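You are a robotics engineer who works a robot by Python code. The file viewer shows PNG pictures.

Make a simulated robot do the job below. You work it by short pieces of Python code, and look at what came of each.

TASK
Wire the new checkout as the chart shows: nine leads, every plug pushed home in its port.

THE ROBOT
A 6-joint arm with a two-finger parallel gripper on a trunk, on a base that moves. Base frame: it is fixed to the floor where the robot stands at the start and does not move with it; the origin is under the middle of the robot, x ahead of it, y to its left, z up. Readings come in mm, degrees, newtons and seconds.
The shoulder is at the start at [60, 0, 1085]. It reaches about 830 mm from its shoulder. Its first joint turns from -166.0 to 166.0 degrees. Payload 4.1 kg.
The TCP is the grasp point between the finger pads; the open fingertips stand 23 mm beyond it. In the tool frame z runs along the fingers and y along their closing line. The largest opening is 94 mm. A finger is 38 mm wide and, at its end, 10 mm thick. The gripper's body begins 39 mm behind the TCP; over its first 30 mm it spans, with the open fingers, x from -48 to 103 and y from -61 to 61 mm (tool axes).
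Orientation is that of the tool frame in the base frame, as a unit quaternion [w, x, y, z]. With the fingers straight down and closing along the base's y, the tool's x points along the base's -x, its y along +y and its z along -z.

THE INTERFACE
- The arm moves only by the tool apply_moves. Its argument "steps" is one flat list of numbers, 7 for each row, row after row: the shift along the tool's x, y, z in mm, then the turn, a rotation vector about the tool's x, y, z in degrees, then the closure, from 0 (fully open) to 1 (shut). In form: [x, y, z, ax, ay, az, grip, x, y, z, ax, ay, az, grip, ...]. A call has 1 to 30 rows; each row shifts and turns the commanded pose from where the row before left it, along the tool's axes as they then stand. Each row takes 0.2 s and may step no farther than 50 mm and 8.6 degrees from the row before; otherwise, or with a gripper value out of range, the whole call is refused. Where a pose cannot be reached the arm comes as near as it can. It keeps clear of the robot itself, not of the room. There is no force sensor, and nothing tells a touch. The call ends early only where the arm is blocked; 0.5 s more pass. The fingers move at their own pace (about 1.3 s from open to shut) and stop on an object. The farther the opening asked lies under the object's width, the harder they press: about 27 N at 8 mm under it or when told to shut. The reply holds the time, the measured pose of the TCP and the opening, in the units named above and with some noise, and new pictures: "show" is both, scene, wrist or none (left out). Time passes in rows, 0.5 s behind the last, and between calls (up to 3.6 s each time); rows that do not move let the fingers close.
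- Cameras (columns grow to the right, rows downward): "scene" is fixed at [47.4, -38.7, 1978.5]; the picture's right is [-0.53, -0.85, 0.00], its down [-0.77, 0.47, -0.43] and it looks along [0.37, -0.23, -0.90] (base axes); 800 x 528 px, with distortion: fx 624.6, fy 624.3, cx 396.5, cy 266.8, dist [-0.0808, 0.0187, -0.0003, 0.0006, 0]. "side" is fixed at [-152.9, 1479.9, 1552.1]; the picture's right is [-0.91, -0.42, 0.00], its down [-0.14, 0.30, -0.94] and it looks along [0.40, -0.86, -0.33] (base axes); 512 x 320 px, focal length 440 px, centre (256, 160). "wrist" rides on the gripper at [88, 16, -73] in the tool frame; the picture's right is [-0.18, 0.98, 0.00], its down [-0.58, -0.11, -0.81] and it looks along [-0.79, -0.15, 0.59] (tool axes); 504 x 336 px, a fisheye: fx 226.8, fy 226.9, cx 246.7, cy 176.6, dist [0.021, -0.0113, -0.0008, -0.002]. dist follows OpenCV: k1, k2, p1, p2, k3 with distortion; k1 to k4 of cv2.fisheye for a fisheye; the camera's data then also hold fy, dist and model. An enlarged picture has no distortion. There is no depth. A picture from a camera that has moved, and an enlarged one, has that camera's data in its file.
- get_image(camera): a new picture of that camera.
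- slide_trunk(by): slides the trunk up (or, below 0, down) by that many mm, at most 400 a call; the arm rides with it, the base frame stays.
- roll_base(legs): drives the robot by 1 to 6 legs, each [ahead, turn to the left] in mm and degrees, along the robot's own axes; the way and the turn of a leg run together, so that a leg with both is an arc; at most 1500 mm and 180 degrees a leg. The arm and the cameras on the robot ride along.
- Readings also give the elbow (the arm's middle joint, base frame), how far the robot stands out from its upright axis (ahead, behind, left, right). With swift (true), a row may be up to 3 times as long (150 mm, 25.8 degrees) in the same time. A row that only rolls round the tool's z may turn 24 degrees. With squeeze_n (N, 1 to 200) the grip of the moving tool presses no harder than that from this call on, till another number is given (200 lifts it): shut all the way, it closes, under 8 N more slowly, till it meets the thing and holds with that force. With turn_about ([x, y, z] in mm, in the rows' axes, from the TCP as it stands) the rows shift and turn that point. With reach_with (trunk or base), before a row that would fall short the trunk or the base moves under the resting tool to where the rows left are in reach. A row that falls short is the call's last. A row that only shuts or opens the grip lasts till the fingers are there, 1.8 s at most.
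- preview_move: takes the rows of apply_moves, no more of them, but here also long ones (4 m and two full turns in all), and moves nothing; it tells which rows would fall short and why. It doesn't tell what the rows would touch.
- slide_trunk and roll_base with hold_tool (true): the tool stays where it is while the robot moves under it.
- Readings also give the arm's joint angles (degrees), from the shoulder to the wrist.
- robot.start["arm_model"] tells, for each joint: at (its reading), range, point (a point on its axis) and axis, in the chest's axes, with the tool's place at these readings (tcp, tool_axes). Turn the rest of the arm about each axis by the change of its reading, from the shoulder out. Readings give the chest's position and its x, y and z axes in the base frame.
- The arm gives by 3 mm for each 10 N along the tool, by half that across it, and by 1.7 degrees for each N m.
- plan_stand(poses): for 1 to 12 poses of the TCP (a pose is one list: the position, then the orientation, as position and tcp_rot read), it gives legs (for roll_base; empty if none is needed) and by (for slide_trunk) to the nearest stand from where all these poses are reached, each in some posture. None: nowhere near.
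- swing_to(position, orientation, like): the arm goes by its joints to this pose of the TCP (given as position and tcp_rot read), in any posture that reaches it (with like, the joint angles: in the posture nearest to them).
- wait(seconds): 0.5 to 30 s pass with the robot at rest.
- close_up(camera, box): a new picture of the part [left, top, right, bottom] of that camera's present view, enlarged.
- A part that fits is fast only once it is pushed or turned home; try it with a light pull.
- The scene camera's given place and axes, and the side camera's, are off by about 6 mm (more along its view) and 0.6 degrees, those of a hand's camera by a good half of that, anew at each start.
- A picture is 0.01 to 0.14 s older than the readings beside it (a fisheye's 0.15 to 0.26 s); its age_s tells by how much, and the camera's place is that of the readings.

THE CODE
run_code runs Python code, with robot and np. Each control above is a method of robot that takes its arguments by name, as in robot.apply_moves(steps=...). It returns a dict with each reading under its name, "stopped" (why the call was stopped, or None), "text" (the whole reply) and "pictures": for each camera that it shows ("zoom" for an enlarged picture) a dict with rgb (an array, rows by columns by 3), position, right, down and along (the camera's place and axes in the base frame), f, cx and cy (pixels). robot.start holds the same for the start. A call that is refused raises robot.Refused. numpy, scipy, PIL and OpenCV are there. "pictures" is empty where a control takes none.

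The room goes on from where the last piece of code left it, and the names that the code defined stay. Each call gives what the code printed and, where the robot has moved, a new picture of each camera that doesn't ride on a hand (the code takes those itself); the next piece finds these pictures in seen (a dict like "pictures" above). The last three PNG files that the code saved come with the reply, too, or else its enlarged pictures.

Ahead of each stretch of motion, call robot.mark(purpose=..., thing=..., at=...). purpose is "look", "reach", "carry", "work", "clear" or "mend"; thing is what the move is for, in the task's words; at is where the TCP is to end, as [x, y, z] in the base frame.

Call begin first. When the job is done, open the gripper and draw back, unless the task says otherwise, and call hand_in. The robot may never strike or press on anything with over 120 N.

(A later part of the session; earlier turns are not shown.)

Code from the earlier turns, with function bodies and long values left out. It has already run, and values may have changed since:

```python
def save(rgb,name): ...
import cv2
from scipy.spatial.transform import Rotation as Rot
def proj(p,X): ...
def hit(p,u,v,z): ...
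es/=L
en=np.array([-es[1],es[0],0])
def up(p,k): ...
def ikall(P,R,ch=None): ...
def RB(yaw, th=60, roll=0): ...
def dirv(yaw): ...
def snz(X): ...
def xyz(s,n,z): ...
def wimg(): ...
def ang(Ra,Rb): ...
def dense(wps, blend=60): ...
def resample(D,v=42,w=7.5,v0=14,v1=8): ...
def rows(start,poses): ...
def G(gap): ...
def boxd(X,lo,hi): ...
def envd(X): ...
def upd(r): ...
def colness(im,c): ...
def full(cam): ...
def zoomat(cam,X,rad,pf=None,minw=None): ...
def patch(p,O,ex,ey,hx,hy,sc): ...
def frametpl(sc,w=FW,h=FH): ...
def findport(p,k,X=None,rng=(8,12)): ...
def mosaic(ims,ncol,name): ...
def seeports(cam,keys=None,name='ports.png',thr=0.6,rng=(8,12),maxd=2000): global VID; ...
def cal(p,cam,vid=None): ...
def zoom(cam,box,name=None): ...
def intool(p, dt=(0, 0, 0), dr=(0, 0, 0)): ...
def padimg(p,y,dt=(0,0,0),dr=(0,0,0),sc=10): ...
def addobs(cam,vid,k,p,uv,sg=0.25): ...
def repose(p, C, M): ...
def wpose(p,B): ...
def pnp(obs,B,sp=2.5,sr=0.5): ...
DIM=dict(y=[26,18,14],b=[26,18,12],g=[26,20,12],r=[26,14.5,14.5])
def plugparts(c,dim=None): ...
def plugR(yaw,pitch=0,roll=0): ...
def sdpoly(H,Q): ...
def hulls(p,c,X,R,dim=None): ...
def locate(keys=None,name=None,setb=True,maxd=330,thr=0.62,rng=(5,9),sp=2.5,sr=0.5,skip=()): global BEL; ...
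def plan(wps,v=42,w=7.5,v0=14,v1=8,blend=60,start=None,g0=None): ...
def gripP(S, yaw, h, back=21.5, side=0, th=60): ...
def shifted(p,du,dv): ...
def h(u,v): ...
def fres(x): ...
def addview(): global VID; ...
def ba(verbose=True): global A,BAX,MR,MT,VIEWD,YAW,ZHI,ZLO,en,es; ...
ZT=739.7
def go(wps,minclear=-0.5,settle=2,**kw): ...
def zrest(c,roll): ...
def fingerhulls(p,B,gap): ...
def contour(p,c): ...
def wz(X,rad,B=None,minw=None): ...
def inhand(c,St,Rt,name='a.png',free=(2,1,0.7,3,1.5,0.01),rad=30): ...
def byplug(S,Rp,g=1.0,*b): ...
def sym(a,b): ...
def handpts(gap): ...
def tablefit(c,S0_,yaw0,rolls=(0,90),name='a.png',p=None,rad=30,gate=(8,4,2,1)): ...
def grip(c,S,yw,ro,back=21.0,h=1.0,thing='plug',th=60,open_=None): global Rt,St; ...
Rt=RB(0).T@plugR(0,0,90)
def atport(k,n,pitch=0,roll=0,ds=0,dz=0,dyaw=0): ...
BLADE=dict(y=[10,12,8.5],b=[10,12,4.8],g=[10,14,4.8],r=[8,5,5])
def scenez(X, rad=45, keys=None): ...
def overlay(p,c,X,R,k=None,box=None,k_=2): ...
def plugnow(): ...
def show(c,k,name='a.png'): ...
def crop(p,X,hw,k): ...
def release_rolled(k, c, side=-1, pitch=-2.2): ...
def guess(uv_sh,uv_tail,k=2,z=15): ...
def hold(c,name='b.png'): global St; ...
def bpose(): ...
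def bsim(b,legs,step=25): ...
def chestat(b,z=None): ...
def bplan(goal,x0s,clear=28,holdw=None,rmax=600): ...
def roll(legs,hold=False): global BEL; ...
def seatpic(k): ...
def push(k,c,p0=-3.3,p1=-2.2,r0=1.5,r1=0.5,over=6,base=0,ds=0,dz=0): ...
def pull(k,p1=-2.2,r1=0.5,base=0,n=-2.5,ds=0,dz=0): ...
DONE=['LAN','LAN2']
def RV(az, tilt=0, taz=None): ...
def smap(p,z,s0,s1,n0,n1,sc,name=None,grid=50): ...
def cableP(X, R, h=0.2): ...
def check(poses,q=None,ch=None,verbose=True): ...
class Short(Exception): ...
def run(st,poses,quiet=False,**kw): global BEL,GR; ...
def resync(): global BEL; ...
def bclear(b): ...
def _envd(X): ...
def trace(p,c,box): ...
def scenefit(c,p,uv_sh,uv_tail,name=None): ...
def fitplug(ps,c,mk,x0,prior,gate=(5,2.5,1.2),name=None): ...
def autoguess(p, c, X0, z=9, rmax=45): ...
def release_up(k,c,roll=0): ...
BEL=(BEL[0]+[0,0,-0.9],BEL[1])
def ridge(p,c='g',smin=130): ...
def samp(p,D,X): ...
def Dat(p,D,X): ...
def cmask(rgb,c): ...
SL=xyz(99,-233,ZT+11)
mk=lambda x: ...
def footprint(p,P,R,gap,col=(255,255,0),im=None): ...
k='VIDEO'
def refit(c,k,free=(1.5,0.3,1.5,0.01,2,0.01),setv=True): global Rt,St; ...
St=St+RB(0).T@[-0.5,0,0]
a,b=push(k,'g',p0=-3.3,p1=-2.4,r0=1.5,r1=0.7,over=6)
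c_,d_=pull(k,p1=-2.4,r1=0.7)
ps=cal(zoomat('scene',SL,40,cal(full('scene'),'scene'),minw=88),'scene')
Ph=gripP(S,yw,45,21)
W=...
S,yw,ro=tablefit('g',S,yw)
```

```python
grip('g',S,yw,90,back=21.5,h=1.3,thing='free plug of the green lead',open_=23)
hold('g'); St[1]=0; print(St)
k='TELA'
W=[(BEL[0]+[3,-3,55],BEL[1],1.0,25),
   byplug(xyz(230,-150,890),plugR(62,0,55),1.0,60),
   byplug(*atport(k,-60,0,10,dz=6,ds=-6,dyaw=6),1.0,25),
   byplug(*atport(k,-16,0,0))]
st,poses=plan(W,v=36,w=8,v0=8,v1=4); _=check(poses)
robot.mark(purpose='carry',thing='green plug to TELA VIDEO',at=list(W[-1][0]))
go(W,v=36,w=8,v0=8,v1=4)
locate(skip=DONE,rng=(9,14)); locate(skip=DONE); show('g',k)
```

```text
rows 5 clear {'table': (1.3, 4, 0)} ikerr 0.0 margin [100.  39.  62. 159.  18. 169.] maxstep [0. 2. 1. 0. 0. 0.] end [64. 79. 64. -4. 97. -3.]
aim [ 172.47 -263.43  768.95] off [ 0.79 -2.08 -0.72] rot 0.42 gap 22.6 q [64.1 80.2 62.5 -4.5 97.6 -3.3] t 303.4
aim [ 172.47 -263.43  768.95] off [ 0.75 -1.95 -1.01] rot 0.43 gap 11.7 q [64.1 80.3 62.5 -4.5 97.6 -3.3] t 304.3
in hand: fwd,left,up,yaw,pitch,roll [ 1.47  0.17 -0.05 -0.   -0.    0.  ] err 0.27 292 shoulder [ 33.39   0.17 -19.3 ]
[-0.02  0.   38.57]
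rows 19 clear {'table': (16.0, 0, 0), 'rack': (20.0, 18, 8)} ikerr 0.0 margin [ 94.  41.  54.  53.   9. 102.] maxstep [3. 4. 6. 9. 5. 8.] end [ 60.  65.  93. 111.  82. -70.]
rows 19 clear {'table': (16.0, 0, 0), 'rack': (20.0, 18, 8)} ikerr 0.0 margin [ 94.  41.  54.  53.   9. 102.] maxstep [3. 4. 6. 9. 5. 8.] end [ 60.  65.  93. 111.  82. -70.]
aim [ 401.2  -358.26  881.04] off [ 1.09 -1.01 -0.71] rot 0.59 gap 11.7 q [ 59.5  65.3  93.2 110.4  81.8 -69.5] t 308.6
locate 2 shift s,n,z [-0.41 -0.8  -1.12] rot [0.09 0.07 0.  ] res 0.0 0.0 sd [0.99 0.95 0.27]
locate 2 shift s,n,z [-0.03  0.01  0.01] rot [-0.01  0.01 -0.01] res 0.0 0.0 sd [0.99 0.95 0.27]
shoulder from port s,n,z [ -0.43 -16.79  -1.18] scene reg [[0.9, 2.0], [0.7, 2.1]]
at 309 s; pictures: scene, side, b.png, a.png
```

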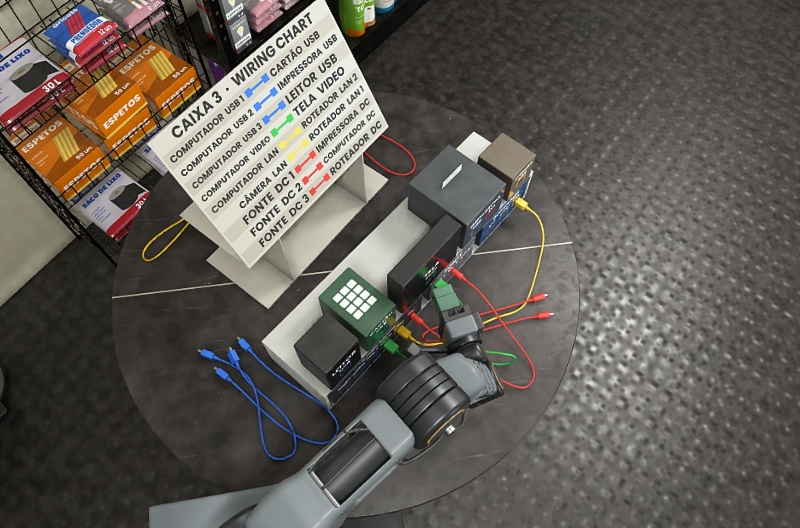

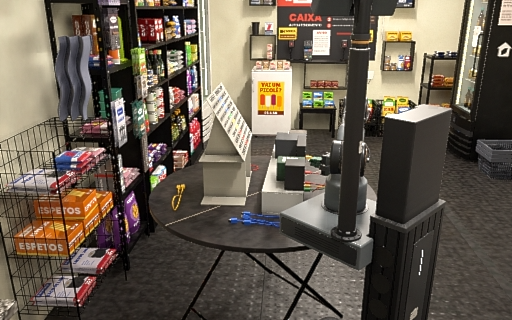

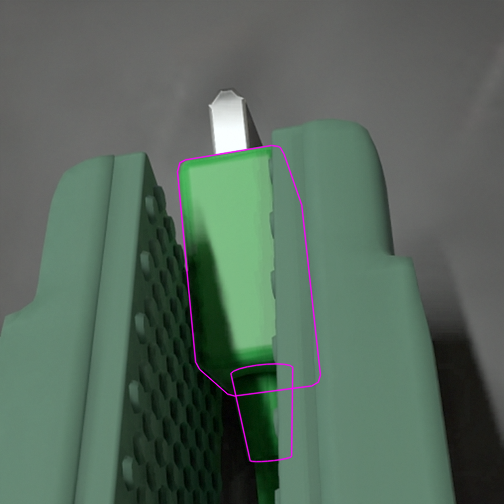

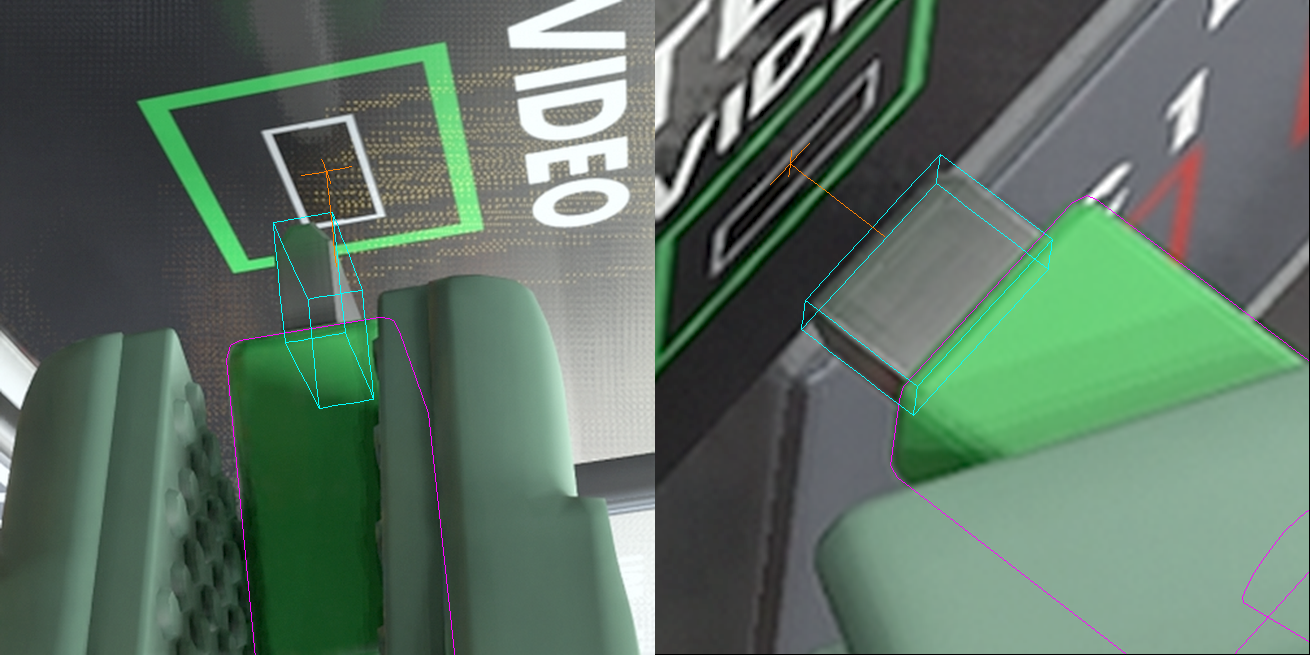

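```python
St=St+RB(0).T@[-0.2,0,-0.2]
a,b=push(k,'g',0,0,0,0,over=6)
c_,d_=pull(k,0,0)
mosaic([a,b,c_,d_],2,'a.png')
pb=cal(zoom('scene',[180,320,360,470]),'scene'); save(pb['rgb'],'g.png')
pd_=cal(zoom('side',[222,200,292,240]),'side'); save(cv2.resize(pd_['rgb'],None,fx=2,fy=2),'h.png')
```

```text
rows 8 clear {'rack': (-2.2, 7, 8)} ikerr 0.0 margin [105.  53.  53.  51.  33. 101.] maxstep [0. 0. 0. 0. 0. 0.] end [ 57.  65.  94. 113.  81. -71.]
aim [ 422.27 -351.26  881.04] off [-4.83 -3.55  1.06] rot 0.65 gap 11.7 q [ 57.1  65.2  94.  113.5  81.6 -70.8] t 310.7
lag s,n,z 0.4557895872896574 -6.822897948968361 0.08699560707191267
rows 4 clear {'rack': (0.3, 0, 8)} ikerr 0.0 margin [106.  53.  53.  51.  33. 101.] maxstep [0. 0. 0. 0. 0. 0.] end [ 58.  65.  94. 112.  82. -71.]
aim [ 414.18 -353.87  881.04] off [ 3.68 -1.31  1.28] rot 0.63 gap 11.7 q [ 57.6  65.5  93.1 112.3  82.  -70.1] t 312.0
came back by 1.479548462358816
at 312 s; pictures: scene, side, a.png, g.png, h.png
```

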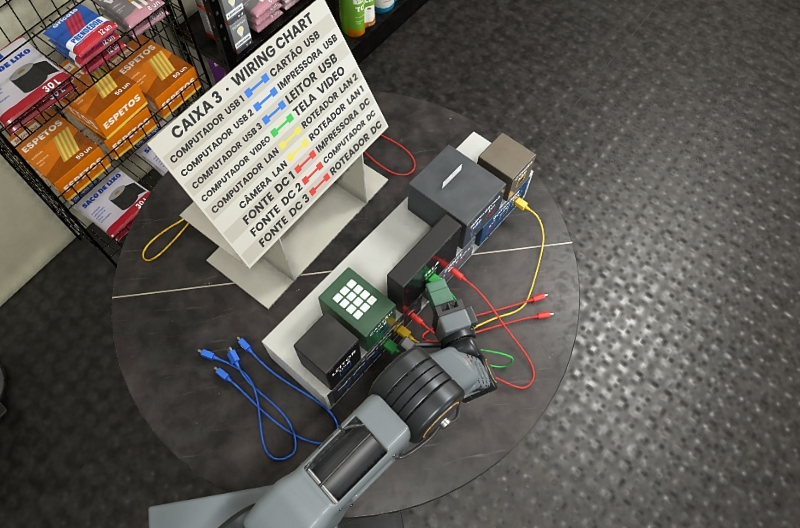

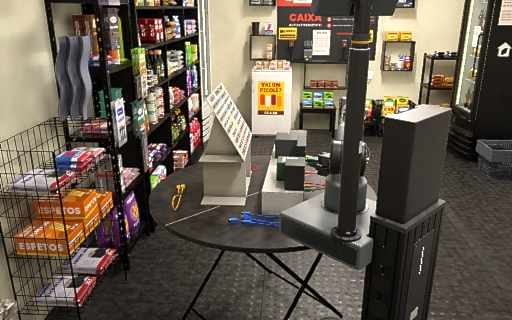

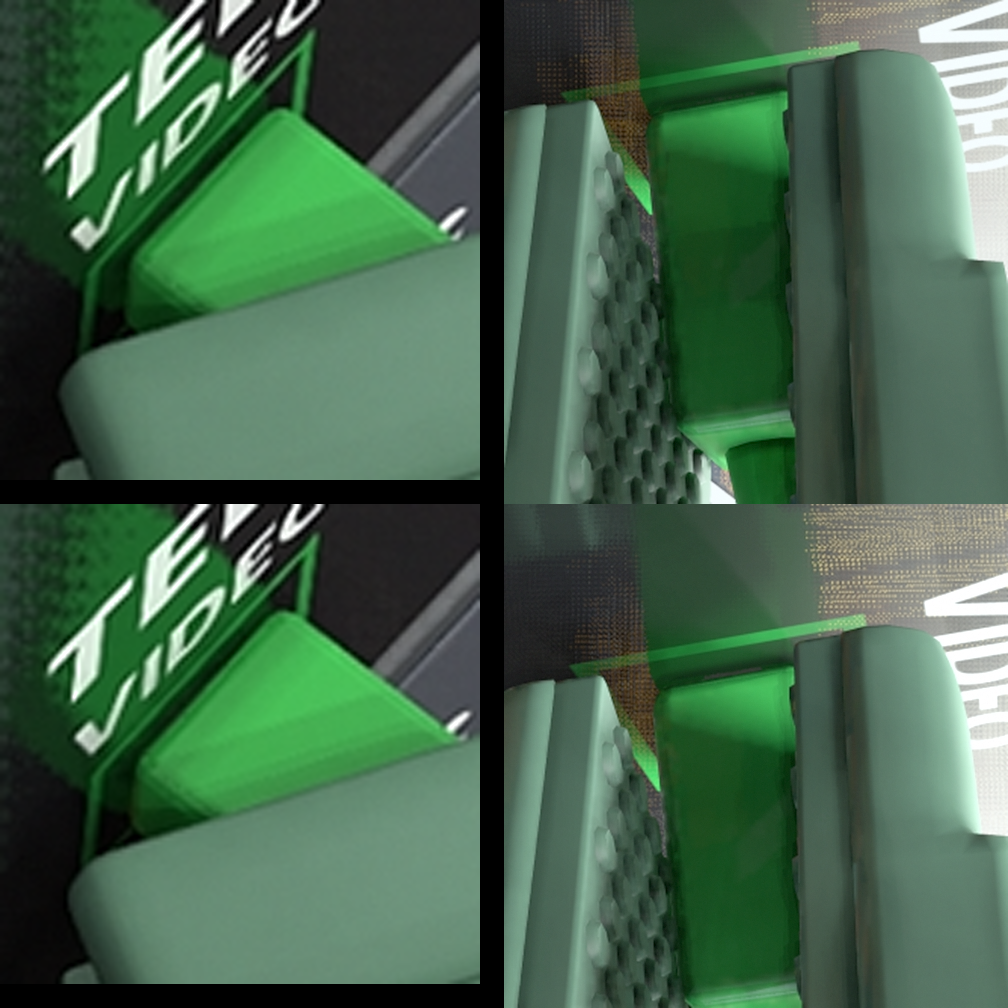

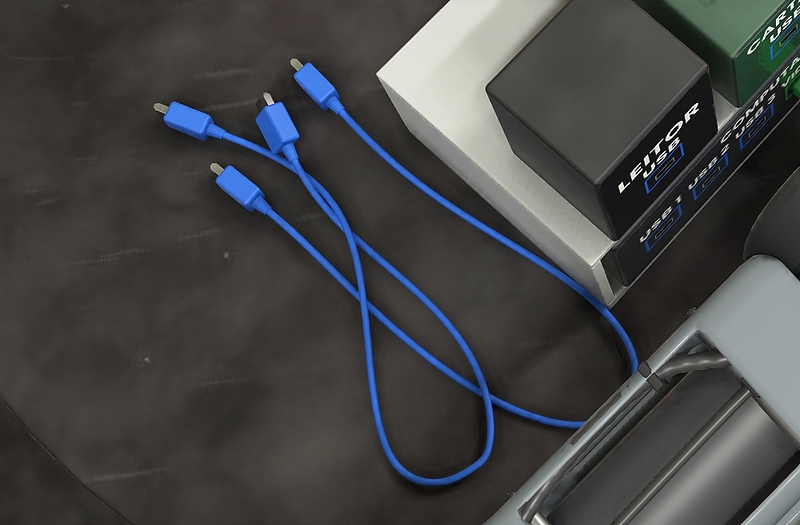

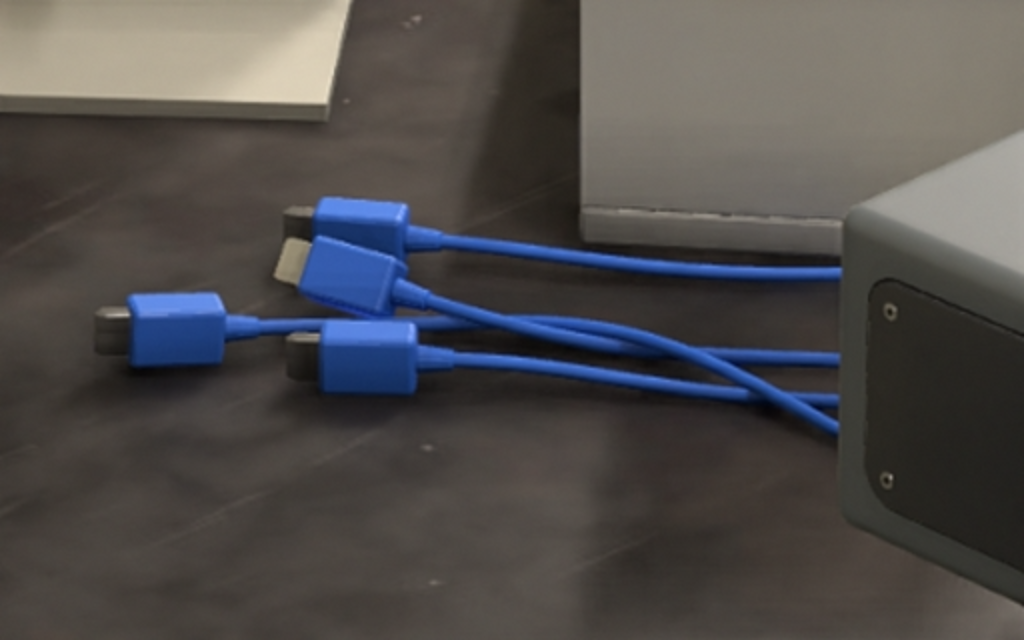

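```python
DONE.append('TELA')
St0,Rt0=St.copy(),Rt.copy()
def feas(P,R,g=12,ch=None,lab=''):
    sol=[(q,m) for q,m in ikall(P,R,ch) if q[4]>0]
    if not sol: print(lab,'none'); return
    q,m=max(sol,key=lambda t:t[1]); qs,worst,mar,e=check([(P,R,G(g))],q=q,ch=ch,verbose=False)
    print(lab,np.round(q),'margin %.0f'%m,{k_:v[0] for k_,v in worst.items() if v[0]<45})
for k_ in ['USB3','USB2','USB1','LEITOR','CARTAO','IUSB']:
    lo=k_.startswith('USB')
    for n_ in(-50,-18,0):
        w=byplug(*atport(k_,n_,-3.5 if lo else 0,2 if lo else 0)); feas(w[0],w[1],lab='%s %d'%(k_,n_))
for nm,S_,y_ in [('B1',xyz(-97,-88,749),77),('B2',xyz(-44,-110,749),92),('C1',hit(pb,168,112,750),50),('C2',hit(pb,270,105,760),0),('A1',hit(pb,302,70,750),20),('A2',hit(pb,222,172,750),22)]:
    print(nm,snz(S_)); feas(gripP(S_,y_,1,21),RB(y_),24,lab=nm); feas(gripP(S_,y_,45,21),RB(y_),24,lab=nm+' hover')
```

```text
USB3 -50 [ 71.  73. 116. 101.  88. -99.] margin 27 {'table': 7.2}
USB3 -18 [  65.   73.  118.  107.   89. -100.] margin 26 {'table': 7.2, 'rack': 20.7}
USB3 0 [  61.   73.  118.  111.   90. -101.] margin 25 {'table': 7.2, 'rack': 2.7}
USB2 -50 [  74.   74.  122.   98.   88. -105.] margin 25 {'table': 7.2, 'self': 26.8}
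USB2 -18 [  67.   74.  123.  105.   90. -107.] margin 24 {'table': 7.2, 'rack': 20.7, 'self': 43.5}
USB2 0 [  63.   74.  124.  109.   92. -107.] margin 23 {'table': 7.2, 'rack': 2.7}
USB1 -50 [  78.   75.  127.   95.   88. -112.] margin 20 {'table': 7.2, 'self': 1.9}
USB1 -18 [  70.   76.  128.  102.   91. -114.] margin 19 {'table': 7.2, 'rack': 20.7, 'self': 20.8}
USB1 0 [  65.   76.  129.  106.   93. -114.] margin 18 {'table': 7.2, 'rack': 2.7, 'self': 20.9}
LEITOR -50 [  77.   59.  137.   94.   91. -106.] margin 10 {'self': -6.5}
LEITOR -18 [  70.   60.  139.  101.   94. -108.] margin 8 {'rack': 21.8, 'self': 18.4}
LEITOR 0 [  65.   60.  140.  106.   95. -109.] margin 7 {'rack': 3.8, 'self': 20.6}
CARTAO -50 [ 70.  58. 122. 102.  90. -90.] margin 25 {}
CARTAO -18 [ 64.  58. 123. 108.  90. -91.] margin 24 {'rack': 21.8}
CARTAO 0 [ 61.  58. 124. 111.  91. -92.] margin 23 {'rack': 3.8}
IUSB -50 [ 61.  89.  39. 103.  74. -39.] margin 29 {}
IUSB -18 [ 58.  87.  42. 105.  72. -41.] margin 31 {'rack': 21.8}
IUSB 0 [ 56.  87.  43. 107.  71. -42.] margin 31 {'rack': 3.8}
B1 [-97. -88. 749.]
B1 [ 60.  63. 119.  23.  58.  -1.] margin 28 {'table': 1.0, 'self': 23.7}
B1 hover [ 60.  54. 124.  23.  61.   1.] margin 23 {'self': 2.2}
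B2 [ -44. -110.  749.]
B2 [ 55.  65. 106.  12.  69.   2.] margin 41 {'table': 1.0}
B2 hover [ 55.  57. 111.  11.  72.   3.] margin 36 {'self': 44.2}
C1 [-89.65 284.36 750.  ]
C1 [  6.  64. 109.  99.  59.   8.] margin 38 {'table': 1.0, 'rack': -36.8}
C1 hover [  6.  57. 114.  97.  58.  11.] margin 33 {'rack': -8.0}
C2 [-46.97 236.69 760.  ]
C2 [ -1.  63. 131. 163.  73.  -5.] margin 1 {'table': 1.0, 'rack': 17.2}
C2 hover [ -1.  54. 136. 162.  70.  -4.] margin 2 {'rack': 19.5}
A1 [-18.28 242.72 750.  ]
A1 [ 13.  63. 120. 128.  62.  -3.] margin 27 {'table': 1.0, 'rack': -34.4}
A1 hover [ 13.  54. 125. 127.  60.   0.] margin 22 {'rack': -23.8}
A2 [-93.5  231.62 750.  ]
A2 [  5.  63. 130. 137.  69. -10.] margin 17 {'table': 1.0, 'rack': 32.9}
A2 hover [  5.  54. 135. 136.  67.  -8.] margin 12 {'rack': 36.5}
at 312 s; pictures: none, as the robot has not moved
```

```python
pz=cal(zoom('scene',[190,328,262,384]),'scene')
BP={}
for nm,uv,y_ in [('C1',(168,112),50),('A1',(302,70),20),('A2',(222,172),22),('C2',(270,105),0)]:
    S_,y2,r_=tablefit('b',hit(pb,*uv,752),y_,rolls=(90,),p=pz,name=None,gate=(5,3,1.5)); BP[nm]=(S_,y2); print(nm,snz(S_),y2)
def clr(S_,y_,th,g=22):
    P=gripP(S_,y_,1,38*np.cos(np.radians(th))+2.5,th=th); R=RB(y_,th)
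    sol=[(q,m) for q,m in ikall(P,R) if q[4]>0]
    if not sol: return None
    q,m=max(sol,key=lambda t:t[1]); qs,worst,mar,e=check([(P,R,G(g))],q=q,verbose=False)
    return round(min(worst['rack'][0],worst['chart'][0],worst['self'][0])),round(m)
for nm in('C1','A1','C2'):
    S_,y2=BP[nm]
    for th in(60,50,40,30,20): print(nm,th,[(d,clr(S_-13*dirv(y2)+13*dirv(y2+d),y2+d,th)) for d in(-25,-20,-15,-10,0)])
m=smap(pb,ZT+9,-170,40,-60,310,2.6,'g.png')
```

```text
roll 90 [602.72  99.36  37.57] err 0.22 238
C1 [-89.24 282.78 748.7 ] 37.56706609023648
roll 90 [584.94  19.51  14.5 ] err 0.20 198
A1 [-18.7  241.36 748.7 ] 14.50026088825741
roll 90 [550.17  87.27  21.75] err 0.18 198
A2 [-93.86 229.05 748.7 ] 21.746617835666225
roll 90 [573.36  44.77  -3.84] err 0.41 132
C2 [-46.29 238.09 748.7 ] -3.841619114913674
C1 60 [(-25, (45, 10)), (-20, (37, 17)), (-15, (24, 25)), (-10, (9, 26)), (0, (-19, 31))]
C1 50 [(-25, (45, 9)), (-20, (37, 16)), (-15, (28, 24)), (-10, (19, 25)), (0, (2, 29))]
C1 40 [(-25, (46, 9)), (-20, (37, 17)), (-15, (29, 24)), (-10, (21, 26)), (0, (17, 29))]
C1 30 [(-25, (45, 12)), (-20, (38, 21)), (-15, (32, 27)), (-10, (28, 28)), (0, (30, 31))]
C1 20 [(-25, (48, 30)), (-20, (44, 30)), (-15, (41, 31)), (-10, (41, 32)), (0, (38, 34))]
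A1 60 [(-25, (-4, -10)), (-20, (-2, -2)), (-15, (-7, 5)), (-10, (-13, 13)), (0, (-23, 24))]
A1 50 [(-25, (2, -10)), (-20, (-4, -3)), (-15, (-10, 4)), (-10, (-12, 12)), (0, (-23, 23))]
A1 40 [(-25, (-4, -10)), (-20, (-3, -3)), (-15, (-6, 4)), (-10, (-12, 12)), (0, (-24, 24))]
A1 30 [(-25, (6, -9)), (-20, (-1, -1)), (-15, (-7, 7)), (-10, (-13, 15)), (0, (-22, 26))]
A1 20 [(-25, (3, -5)), (-20, (-3, 7)), (-15, (-9, 20)), (-10, (-13, 28)), (0, (-12, 30))]
C2 60 [(-25, (47, 11)), (-20, (42, 3)), (-15, (36, -4)), (-10, (31, -12)), (0, (21, -5))]
C2 50 [(-25, (42, 9)), (-20, (37, 2)), (-15, (32, -5)), (-10, (27, -12)), (0, (19, -5))]
C2 40 [(-25, (35, 8)), (-20, (31, 1)), (-15, (27, -6)), (-10, (23, -13)), (0, (19, -6))]
C2 30 [(-25, (29, 10)), (-20, (26, 2)), (-15, (24, -5)), (-10, (22, -12)), (0, (18, -5))]
C2 20 [(-25, (25, 19)), (-20, (24, 9)), (-15, (24, -1)), (-10, (23, -11)), (0, (24, -1))]
at 312 s; pictures: g.png
```

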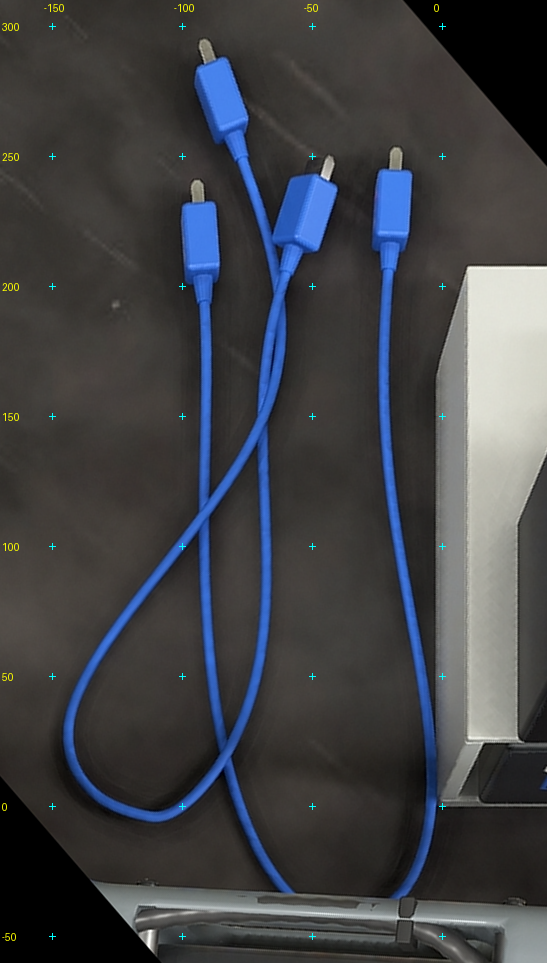

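```python
def prev(W,start=None,g0=None,**kw):
    st,poses=plan(W,start=start,g0=g0,**kw); out=check(poses)
    if len(poses)<=30:
        r=robot.preview_move(steps=rows(BEL,poses)); print(r['text'][:400])
    return out
St,Rt=St0,Rt0
S=xyz(-97,-87,ZT+9); yw=78; Ph=gripP(S,yw,24,21)-8*dirv(yw)
P,R,_=byplug(*atport('TELA',-1.2,0,0)); g=G(22)
Wt=[(xyz(215,-100,900),R@Rot.from_rotvec([0,0,0.1]).as_matrix(),G(24),40),(xyz(90,-135,890),RB(55,55,-40),G(26),70),(Ph-45*dirv(yw)+[0,0,25],RB(yw),G(28),30),(Ph,RB(yw),G(28))]
_=prev([(P-24*es-14*en+[0,0,3],R,g,10)]+Wt,v=38,w=8,v0=7)
```

```text
rows 19 clear {'table': (24.0, 18, 0), 'rack': (12.7, 0, 8), 'self': (24.6, 18, 10)} ikerr 0.0 margin [90. 54. 27. 53. 29. 99.] maxstep [4. 3. 5. 8. 3. 6.] end [ 59.  59. 120.  22.  61.   0.]
every row is in reach
at 312 s; pictures: scene, side
```

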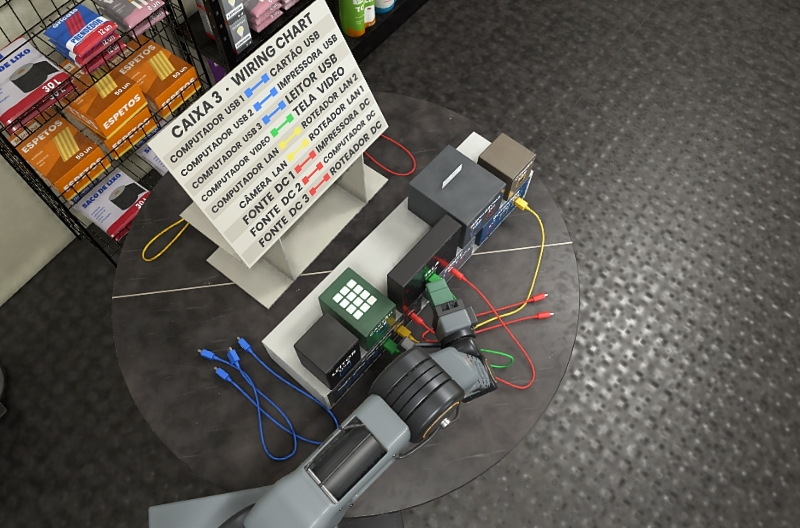

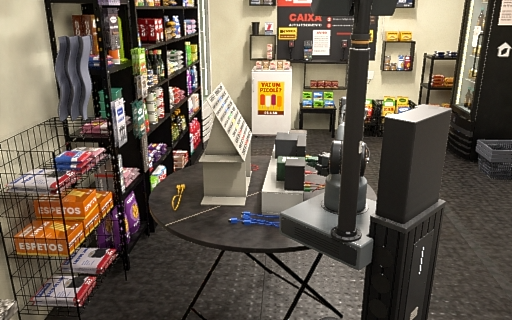

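```python
W=release_rolled('TELA','g',side=-1,pitch=0)+Wt
robot.mark(purpose='reach',thing='plug of the front blue lead',at=list(Ph))
go(W,v=38,w=8,v0=7,minclear=-1)
locate(skip=DONE,rng=(8,12)); save(wimg()['rgb'],'w.png')
S,yw,ro=tablefit('b',S,yw); print(snz(S),yw,ro)
```

```text
rows 19 clear {'table': (24.0, 18, 0), 'rack': (11.9, 0, 8), 'self': (24.3, 18, 10)} ikerr 0.0 margin [91. 54. 27. 52. 29. 99.] maxstep [4. 3. 5. 8. 3. 6.] end [ 59.  59. 120.  22.  61.   0.]
aim [240.19 -45.23 791.65] off [ 2.6  -0.62  0.69] rot 0.51 gap 28.0 q [ 58.8  58.6 120.1  22.1  61.4   0.4] t 317.0
too few ports 1
roll 0 [247.74  -7.31  72.37] err 0.40 251
roll 90 [245.14  -8.39  76.38] err 0.26 409
[-96.36 -90.61 748.7 ] 76.38172665574022 90
at 317 s; pictures: scene, side, w.png, a.png
```

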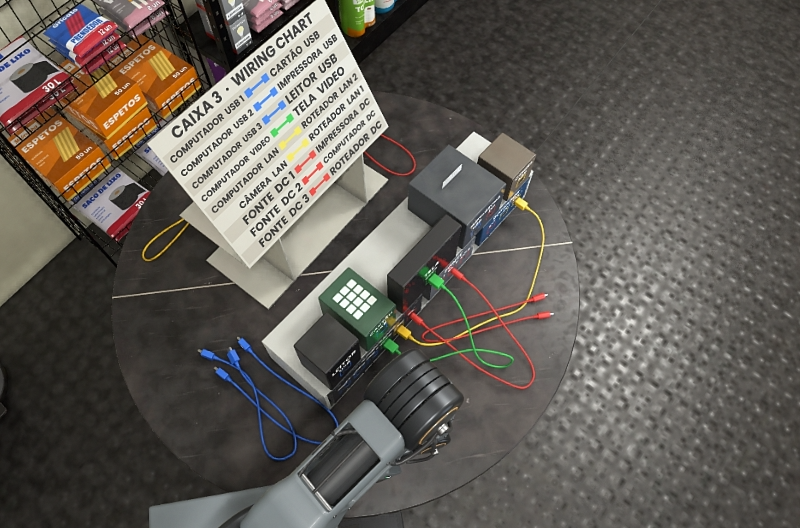

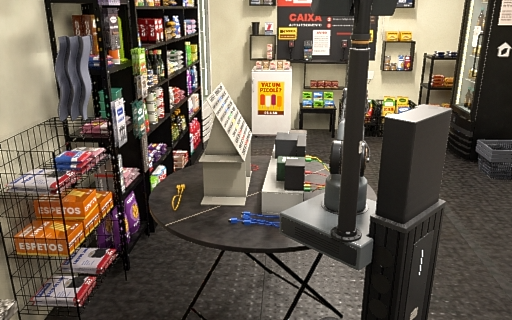

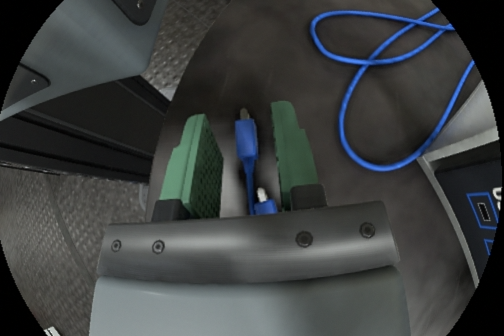

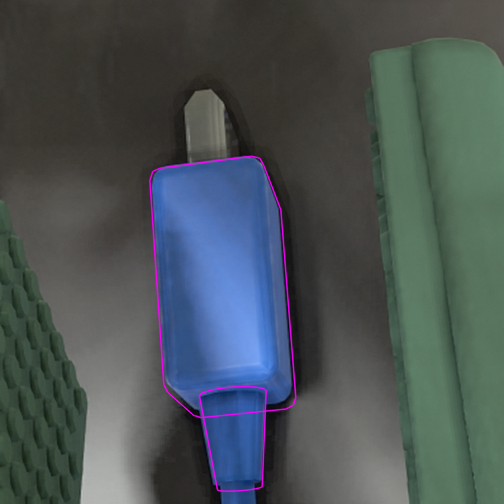

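```python
grip('b',S,yw,90,back=21,h=1.6,thing='plug of the front blue lead',open_=22)
hold('b'); St[1]=0; print(St)
k='USB3'
W=[(BEL[0]-12*dirv(yw)+[0,0,32],BEL[1],1.0,20),
   byplug(xyz(30,-85,835),plugR(55,-3,60),1.0,50),
   byplug(*atport(k,-50,-4,12,dz=20,ds=-8,dyaw=6),1.0,22),
   byplug(*atport(k,-17,-3.5,2))]
_=prev(W,v=30,w=8,v0=8,v1=4)
```

```text
rows 4 clear {'table': (1.6, 3, 0), 'self': (23.1, 3, 52)} ikerr 0.0 margin [104.  55.  26. 141.  56. 171.] maxstep [0. 1. 1. 0. 1. 0.] end [ 60.  63. 119.  23.  58.  -1.]
aim [237.75 -38.92 769.25] off [ 1.37 -2.04  0.77] rot 0.59 gap 26.9 q [ 59.8  62.7 118.8  23.2  58.8  -0.9] t 318.5
aim [237.75 -38.92 769.25] off [ 1.29 -1.89  0.76] rot 0.60 gap 11.9 q [ 59.8  62.8 118.8  23.2  58.9  -0.9] t 319.3
in hand: fwd,left,up,yaw,pitch,roll [ 0.25 -0.45 -0.09 -0.   -0.    0.  ] err 0.25 211 shoulder [ 31.66  -0.45 -20.65]
[-2.05  0.   37.74]
rows 16 clear {'table': (7.1, 15, 18), 'rack': (18.6, 15, 35), 'self': (22.8, 1, 10)} ikerr 0.0 margin [91. 45. 26. 56. 26. 72.] maxstep [ 3.  4.  1.  8.  5. 10.] end [  65.   73.  118.  108.   89. -100.]
every row is in reach
at 319 s; pictures: scene, side, b.png
```

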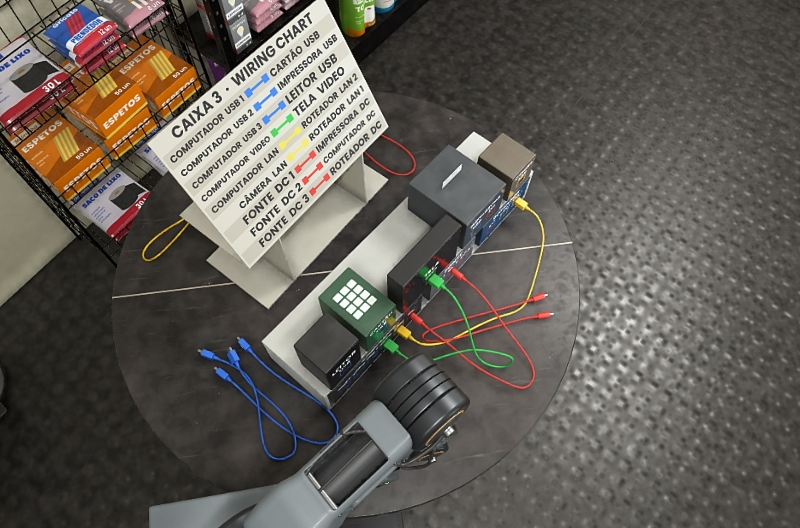

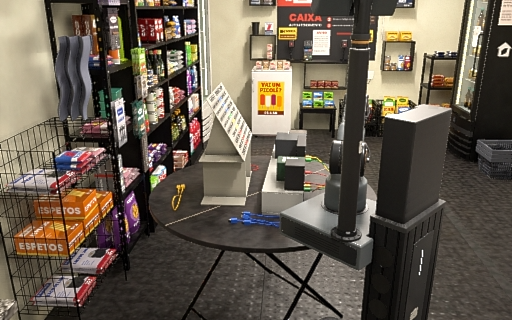

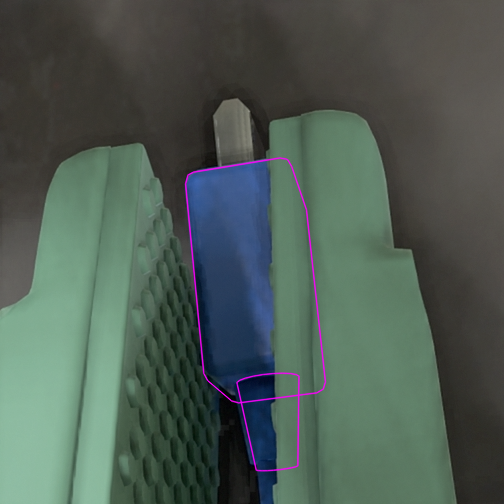

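```python
robot.mark(purpose='carry',thing='blue plug to COMPUTADOR USB3',at=list(W[-1][0]))
go(W,v=30,w=8,v0=8,v1=4)
locate(skip=DONE+['DC1'],rng=(9,14)); locate(skip=DONE+['DC1'],name='b.png'); BLADE['b']=[9.5,12,4.6]; show('b',k)
```

```text
rows 16 clear {'table': (7.1, 15, 18), 'rack': (18.6, 15, 35), 'self': (22.8, 1, 10)} ikerr 0.0 margin [91. 45. 26. 56. 26. 72.] maxstep [ 3.  4.  1.  8.  5. 10.] end [  65.   73.  118.  108.   89. -100.]
aim [ 347.86 -189.99  791.96] off [ 1.8  -1.41  0.17] rot 0.44 gap 11.9 q [ 64.   72.6 117.9 107.7  88.9 -99.8] t 323.1
locate 4 shift s,n,z [0.6  0.25 0.14] rot [ 0.06  0.24 -0.09] res 0.03 0.04 sd [0.19 0.18 0.16]
locate 4 shift s,n,z [-0.04 -0.01 -0.01] rot [ 0.   -0.02 -0.01] res 0.02 0.02 sd [0.18 0.18 0.16]
shoulder from port s,n,z [  0.61 -16.8    0.29] scene reg [[0.2, 1.2], [0.2, 1.3], [0.2, 1.5], [0.6, 1.2], [0.4, 1.6]]
at 323 s; pictures: scene, side, b.png, a.png
```

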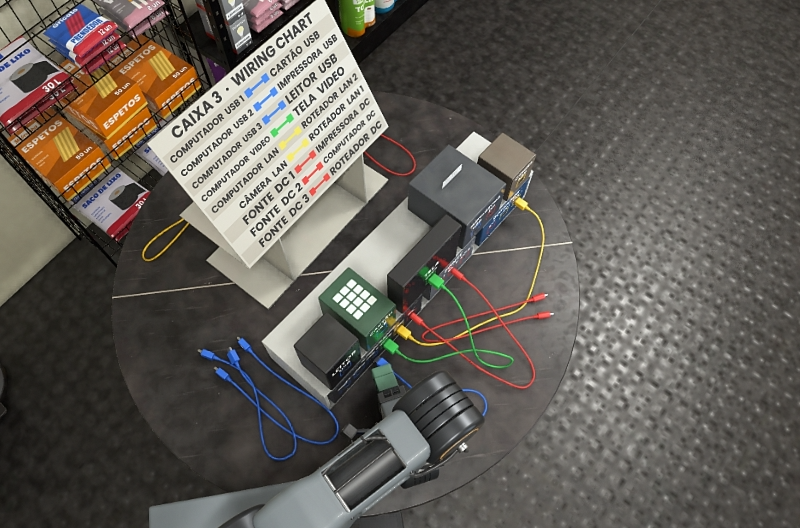

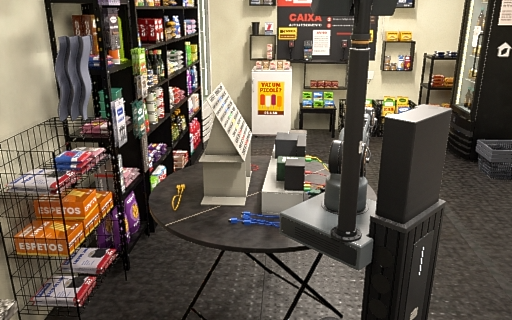

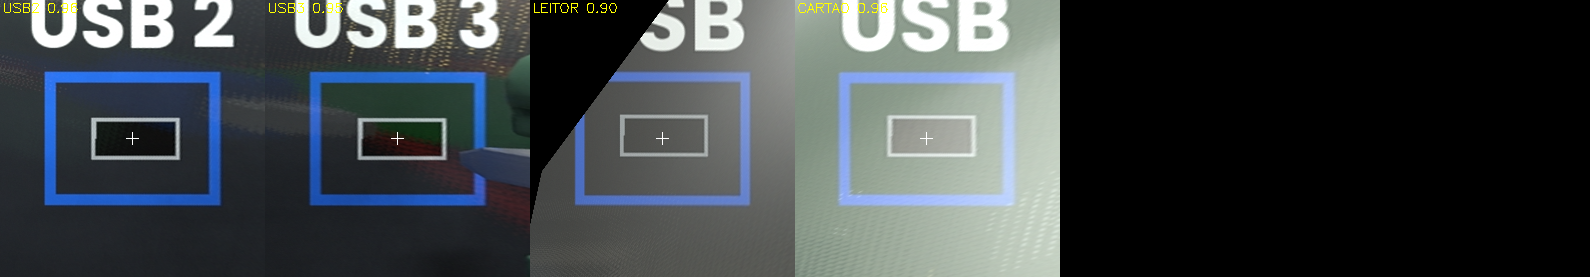

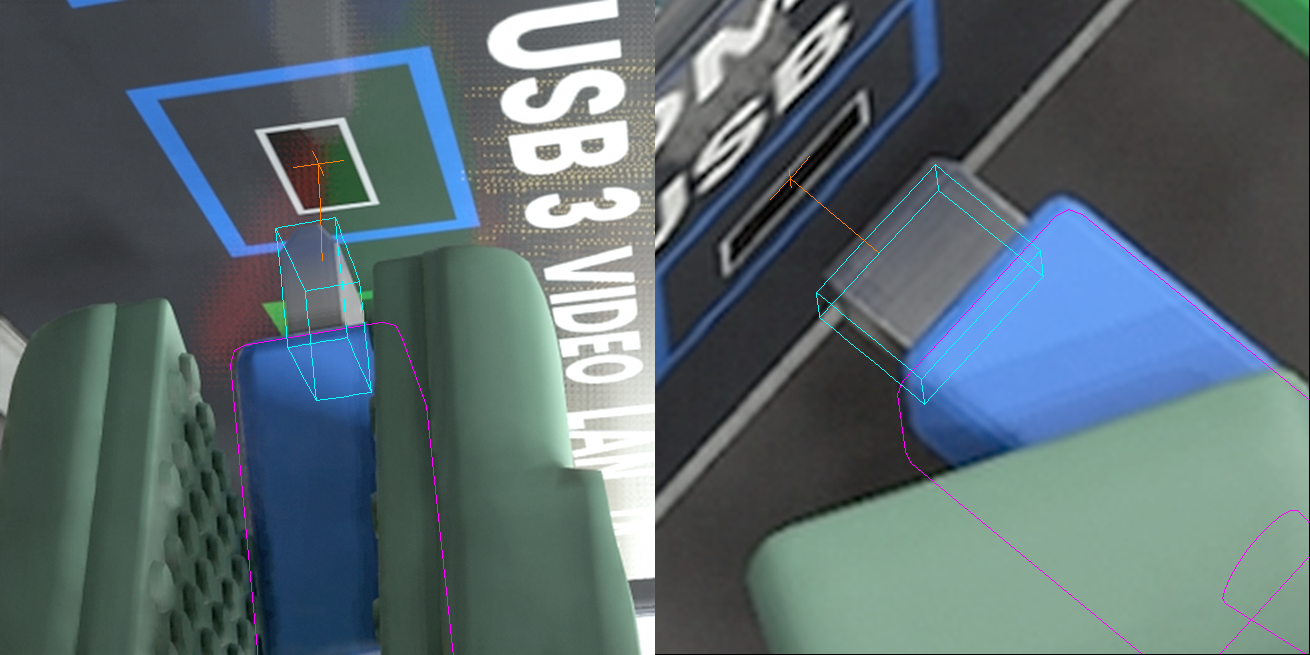

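```python
DIM['b']=[26,17.7,13]
x_=refit('b',k,free=(1.5,0.3,1.5,0.01,1,0.01)); St=St+RB(0).T@[-0.3,0,0]; show('b',k,'b.png')
assert abs(x_[2]+0.9)<0.6
a,b=push(k,'b',p0=-3.3,p1=-2.4,r0=1.5,r1=0.7,over=6)
c_,d_=pull(k,p1=-2.4,r1=0.7)
mosaic([a,b,c_,d_],2,'a.png')
```

```text
refit fwd,left,up,yaw,pitch,roll [ 0.74 -0.29 -1.01 -0.    0.45  0.  ] err 0.17 296
shoulder from port s,n,z [  1.64 -16.35   0.52] scene reg [[0.2, 1.3], [0.3, 1.3], [0.2, 1.5], [0.6, 1.2], [0.4, 1.7]]
rows 8 clear {'table': (4.2, 7, 18), 'rack': (-4.0, 7, 35)} ikerr 0.0 margin [100.  44.  29.  52.  23.  70.] maxstep [1. 0. 0. 1. 1. 0.] end [  60.   74.  118.  112.   92. -102.]
aim [ 369.02 -181.83  790.53] off [-4.96 -2.62  0.92] rot 0.60 gap 11.9 q [  60.5   74.   118.3  111.9   92.2 -101.8] t 325.2
lag s,n,z -0.03628544051492155 -5.417205170143953 1.166696720807181
rows 4 clear {'table': (4.2, 0, 18), 'rack': (-1.5, 0, 35)} ikerr 0.0 margin [103.  44.  29.  52.  23.  70.] maxstep [0. 0. 0. 0. 0. 0.] end [  61.   74.  118.  111.   92. -102.]
aim [ 360.93 -184.44  790.53] off [ 2.74 -0.74  0.88] rot 0.60 gap 11.9 q [  61.2   74.2  117.5  110.4   92.1 -101.4] t 326.5
came back by 0.7794505204973369
at 327 s; pictures: scene, side, b.png, a.png
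```

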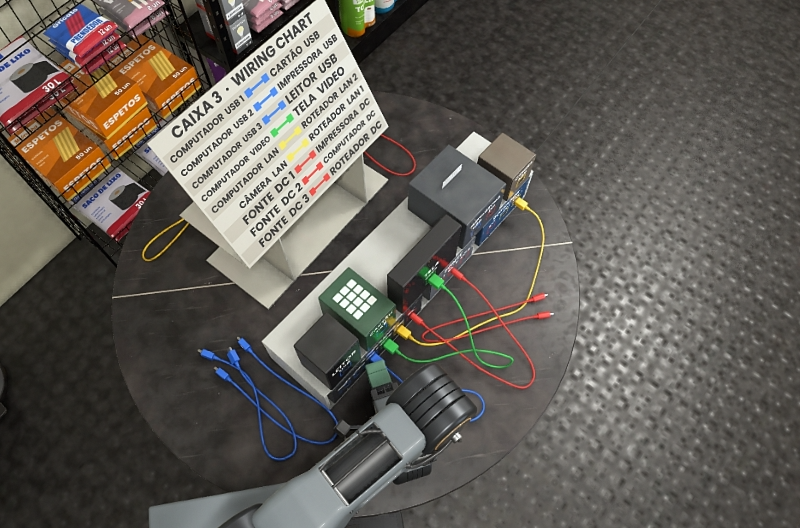

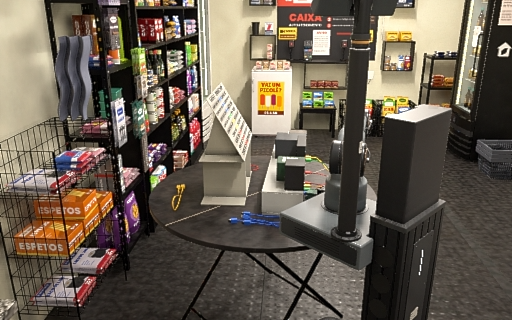

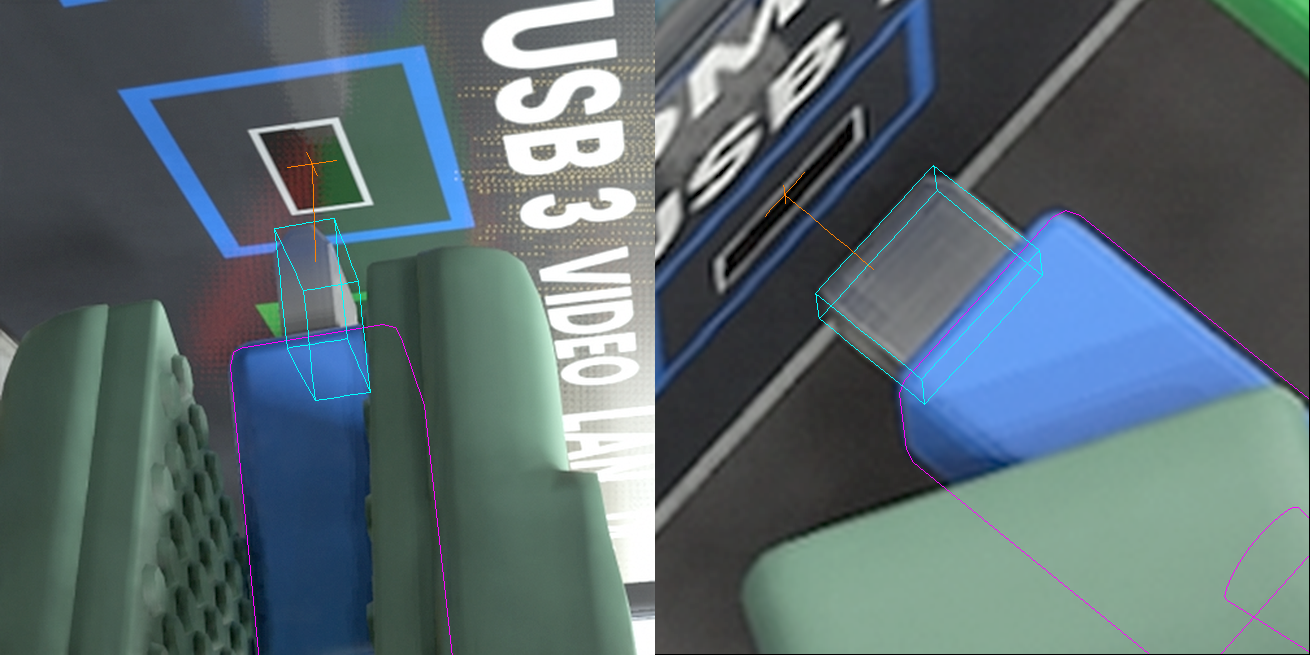

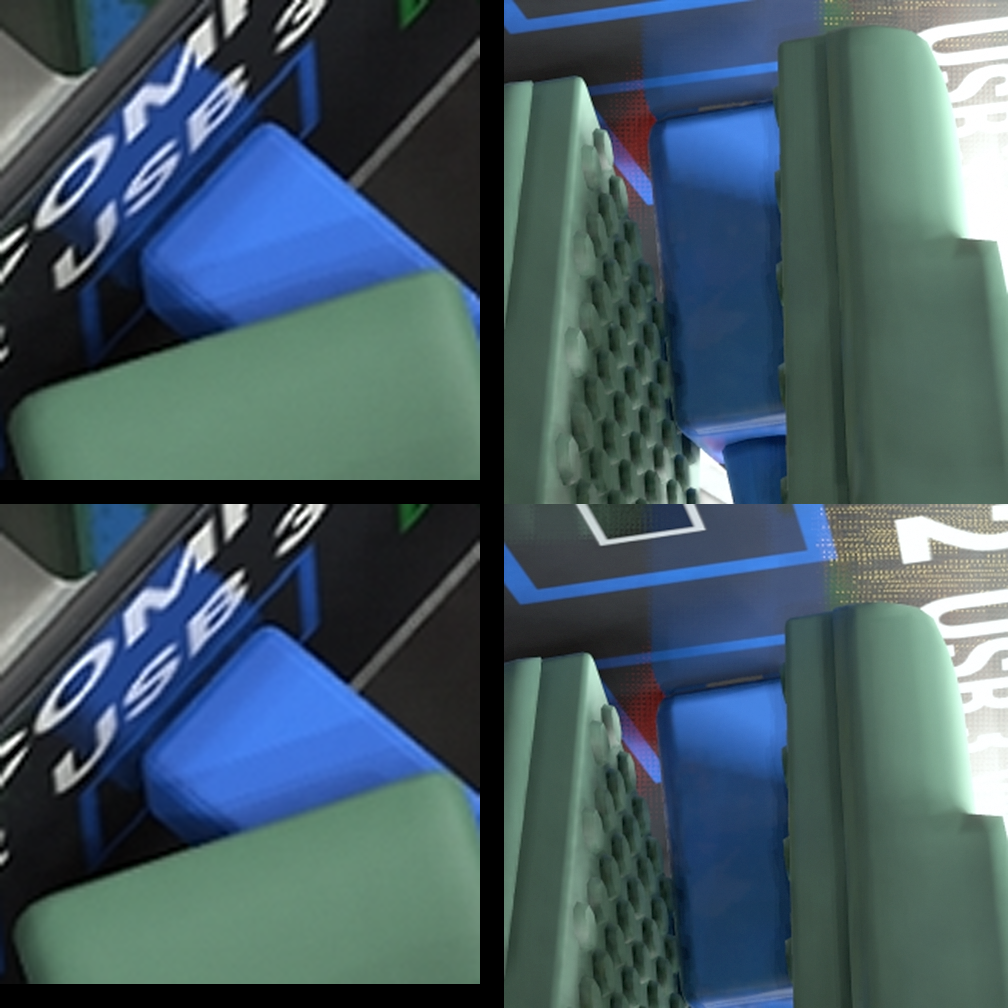

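```python
DONE.append('USB3')
S,yw=BP['C1']; yg=yw-11; Sg=S-13*dirv(yw)+13*dirv(yg); Ph=gripP(Sg,yg,42,21)+[0,0,0]-5*es
P,R,_=byplug(*atport('USB3',-1.2,-2.4,0))
Wt=[(xyz(75,-72,860),RB(20,55,-65),G(24),35),(xyz(-10,-20,965),RB(24,40,-15),G(26),70),(xyz(-80,190,905),RB(yg,52),G(26),70),(Ph,RB(yg),G(28))]
_=prev([(P-24*es-14*en+[0,0,3],R,G(22),10)]+Wt,v=38,w=8,v0=7)
```

```text
rows 21 clear {'table': (5.4, 0, 18), 'rack': (-2.2, 9, 35), 'self': (40.0, 12, 61)} ikerr 0.0 margin [94. 44. -7. 31. 23. 68.] maxstep [ 8.  8.  5.  8.  7. 17.] end [  0.  55. 126. 133.  61.  -1.]
would fall short: row 8, 9, 10, 11, 12 (row 8: joint 3 at its end (1 is at the shoulder); short by 20.0 mm and 7.0 degrees; another posture of the arm reaches the last pose; with reach_with the robot looks for a place from which the rows are in reach)
at 327 s; pictures: scene, side
```

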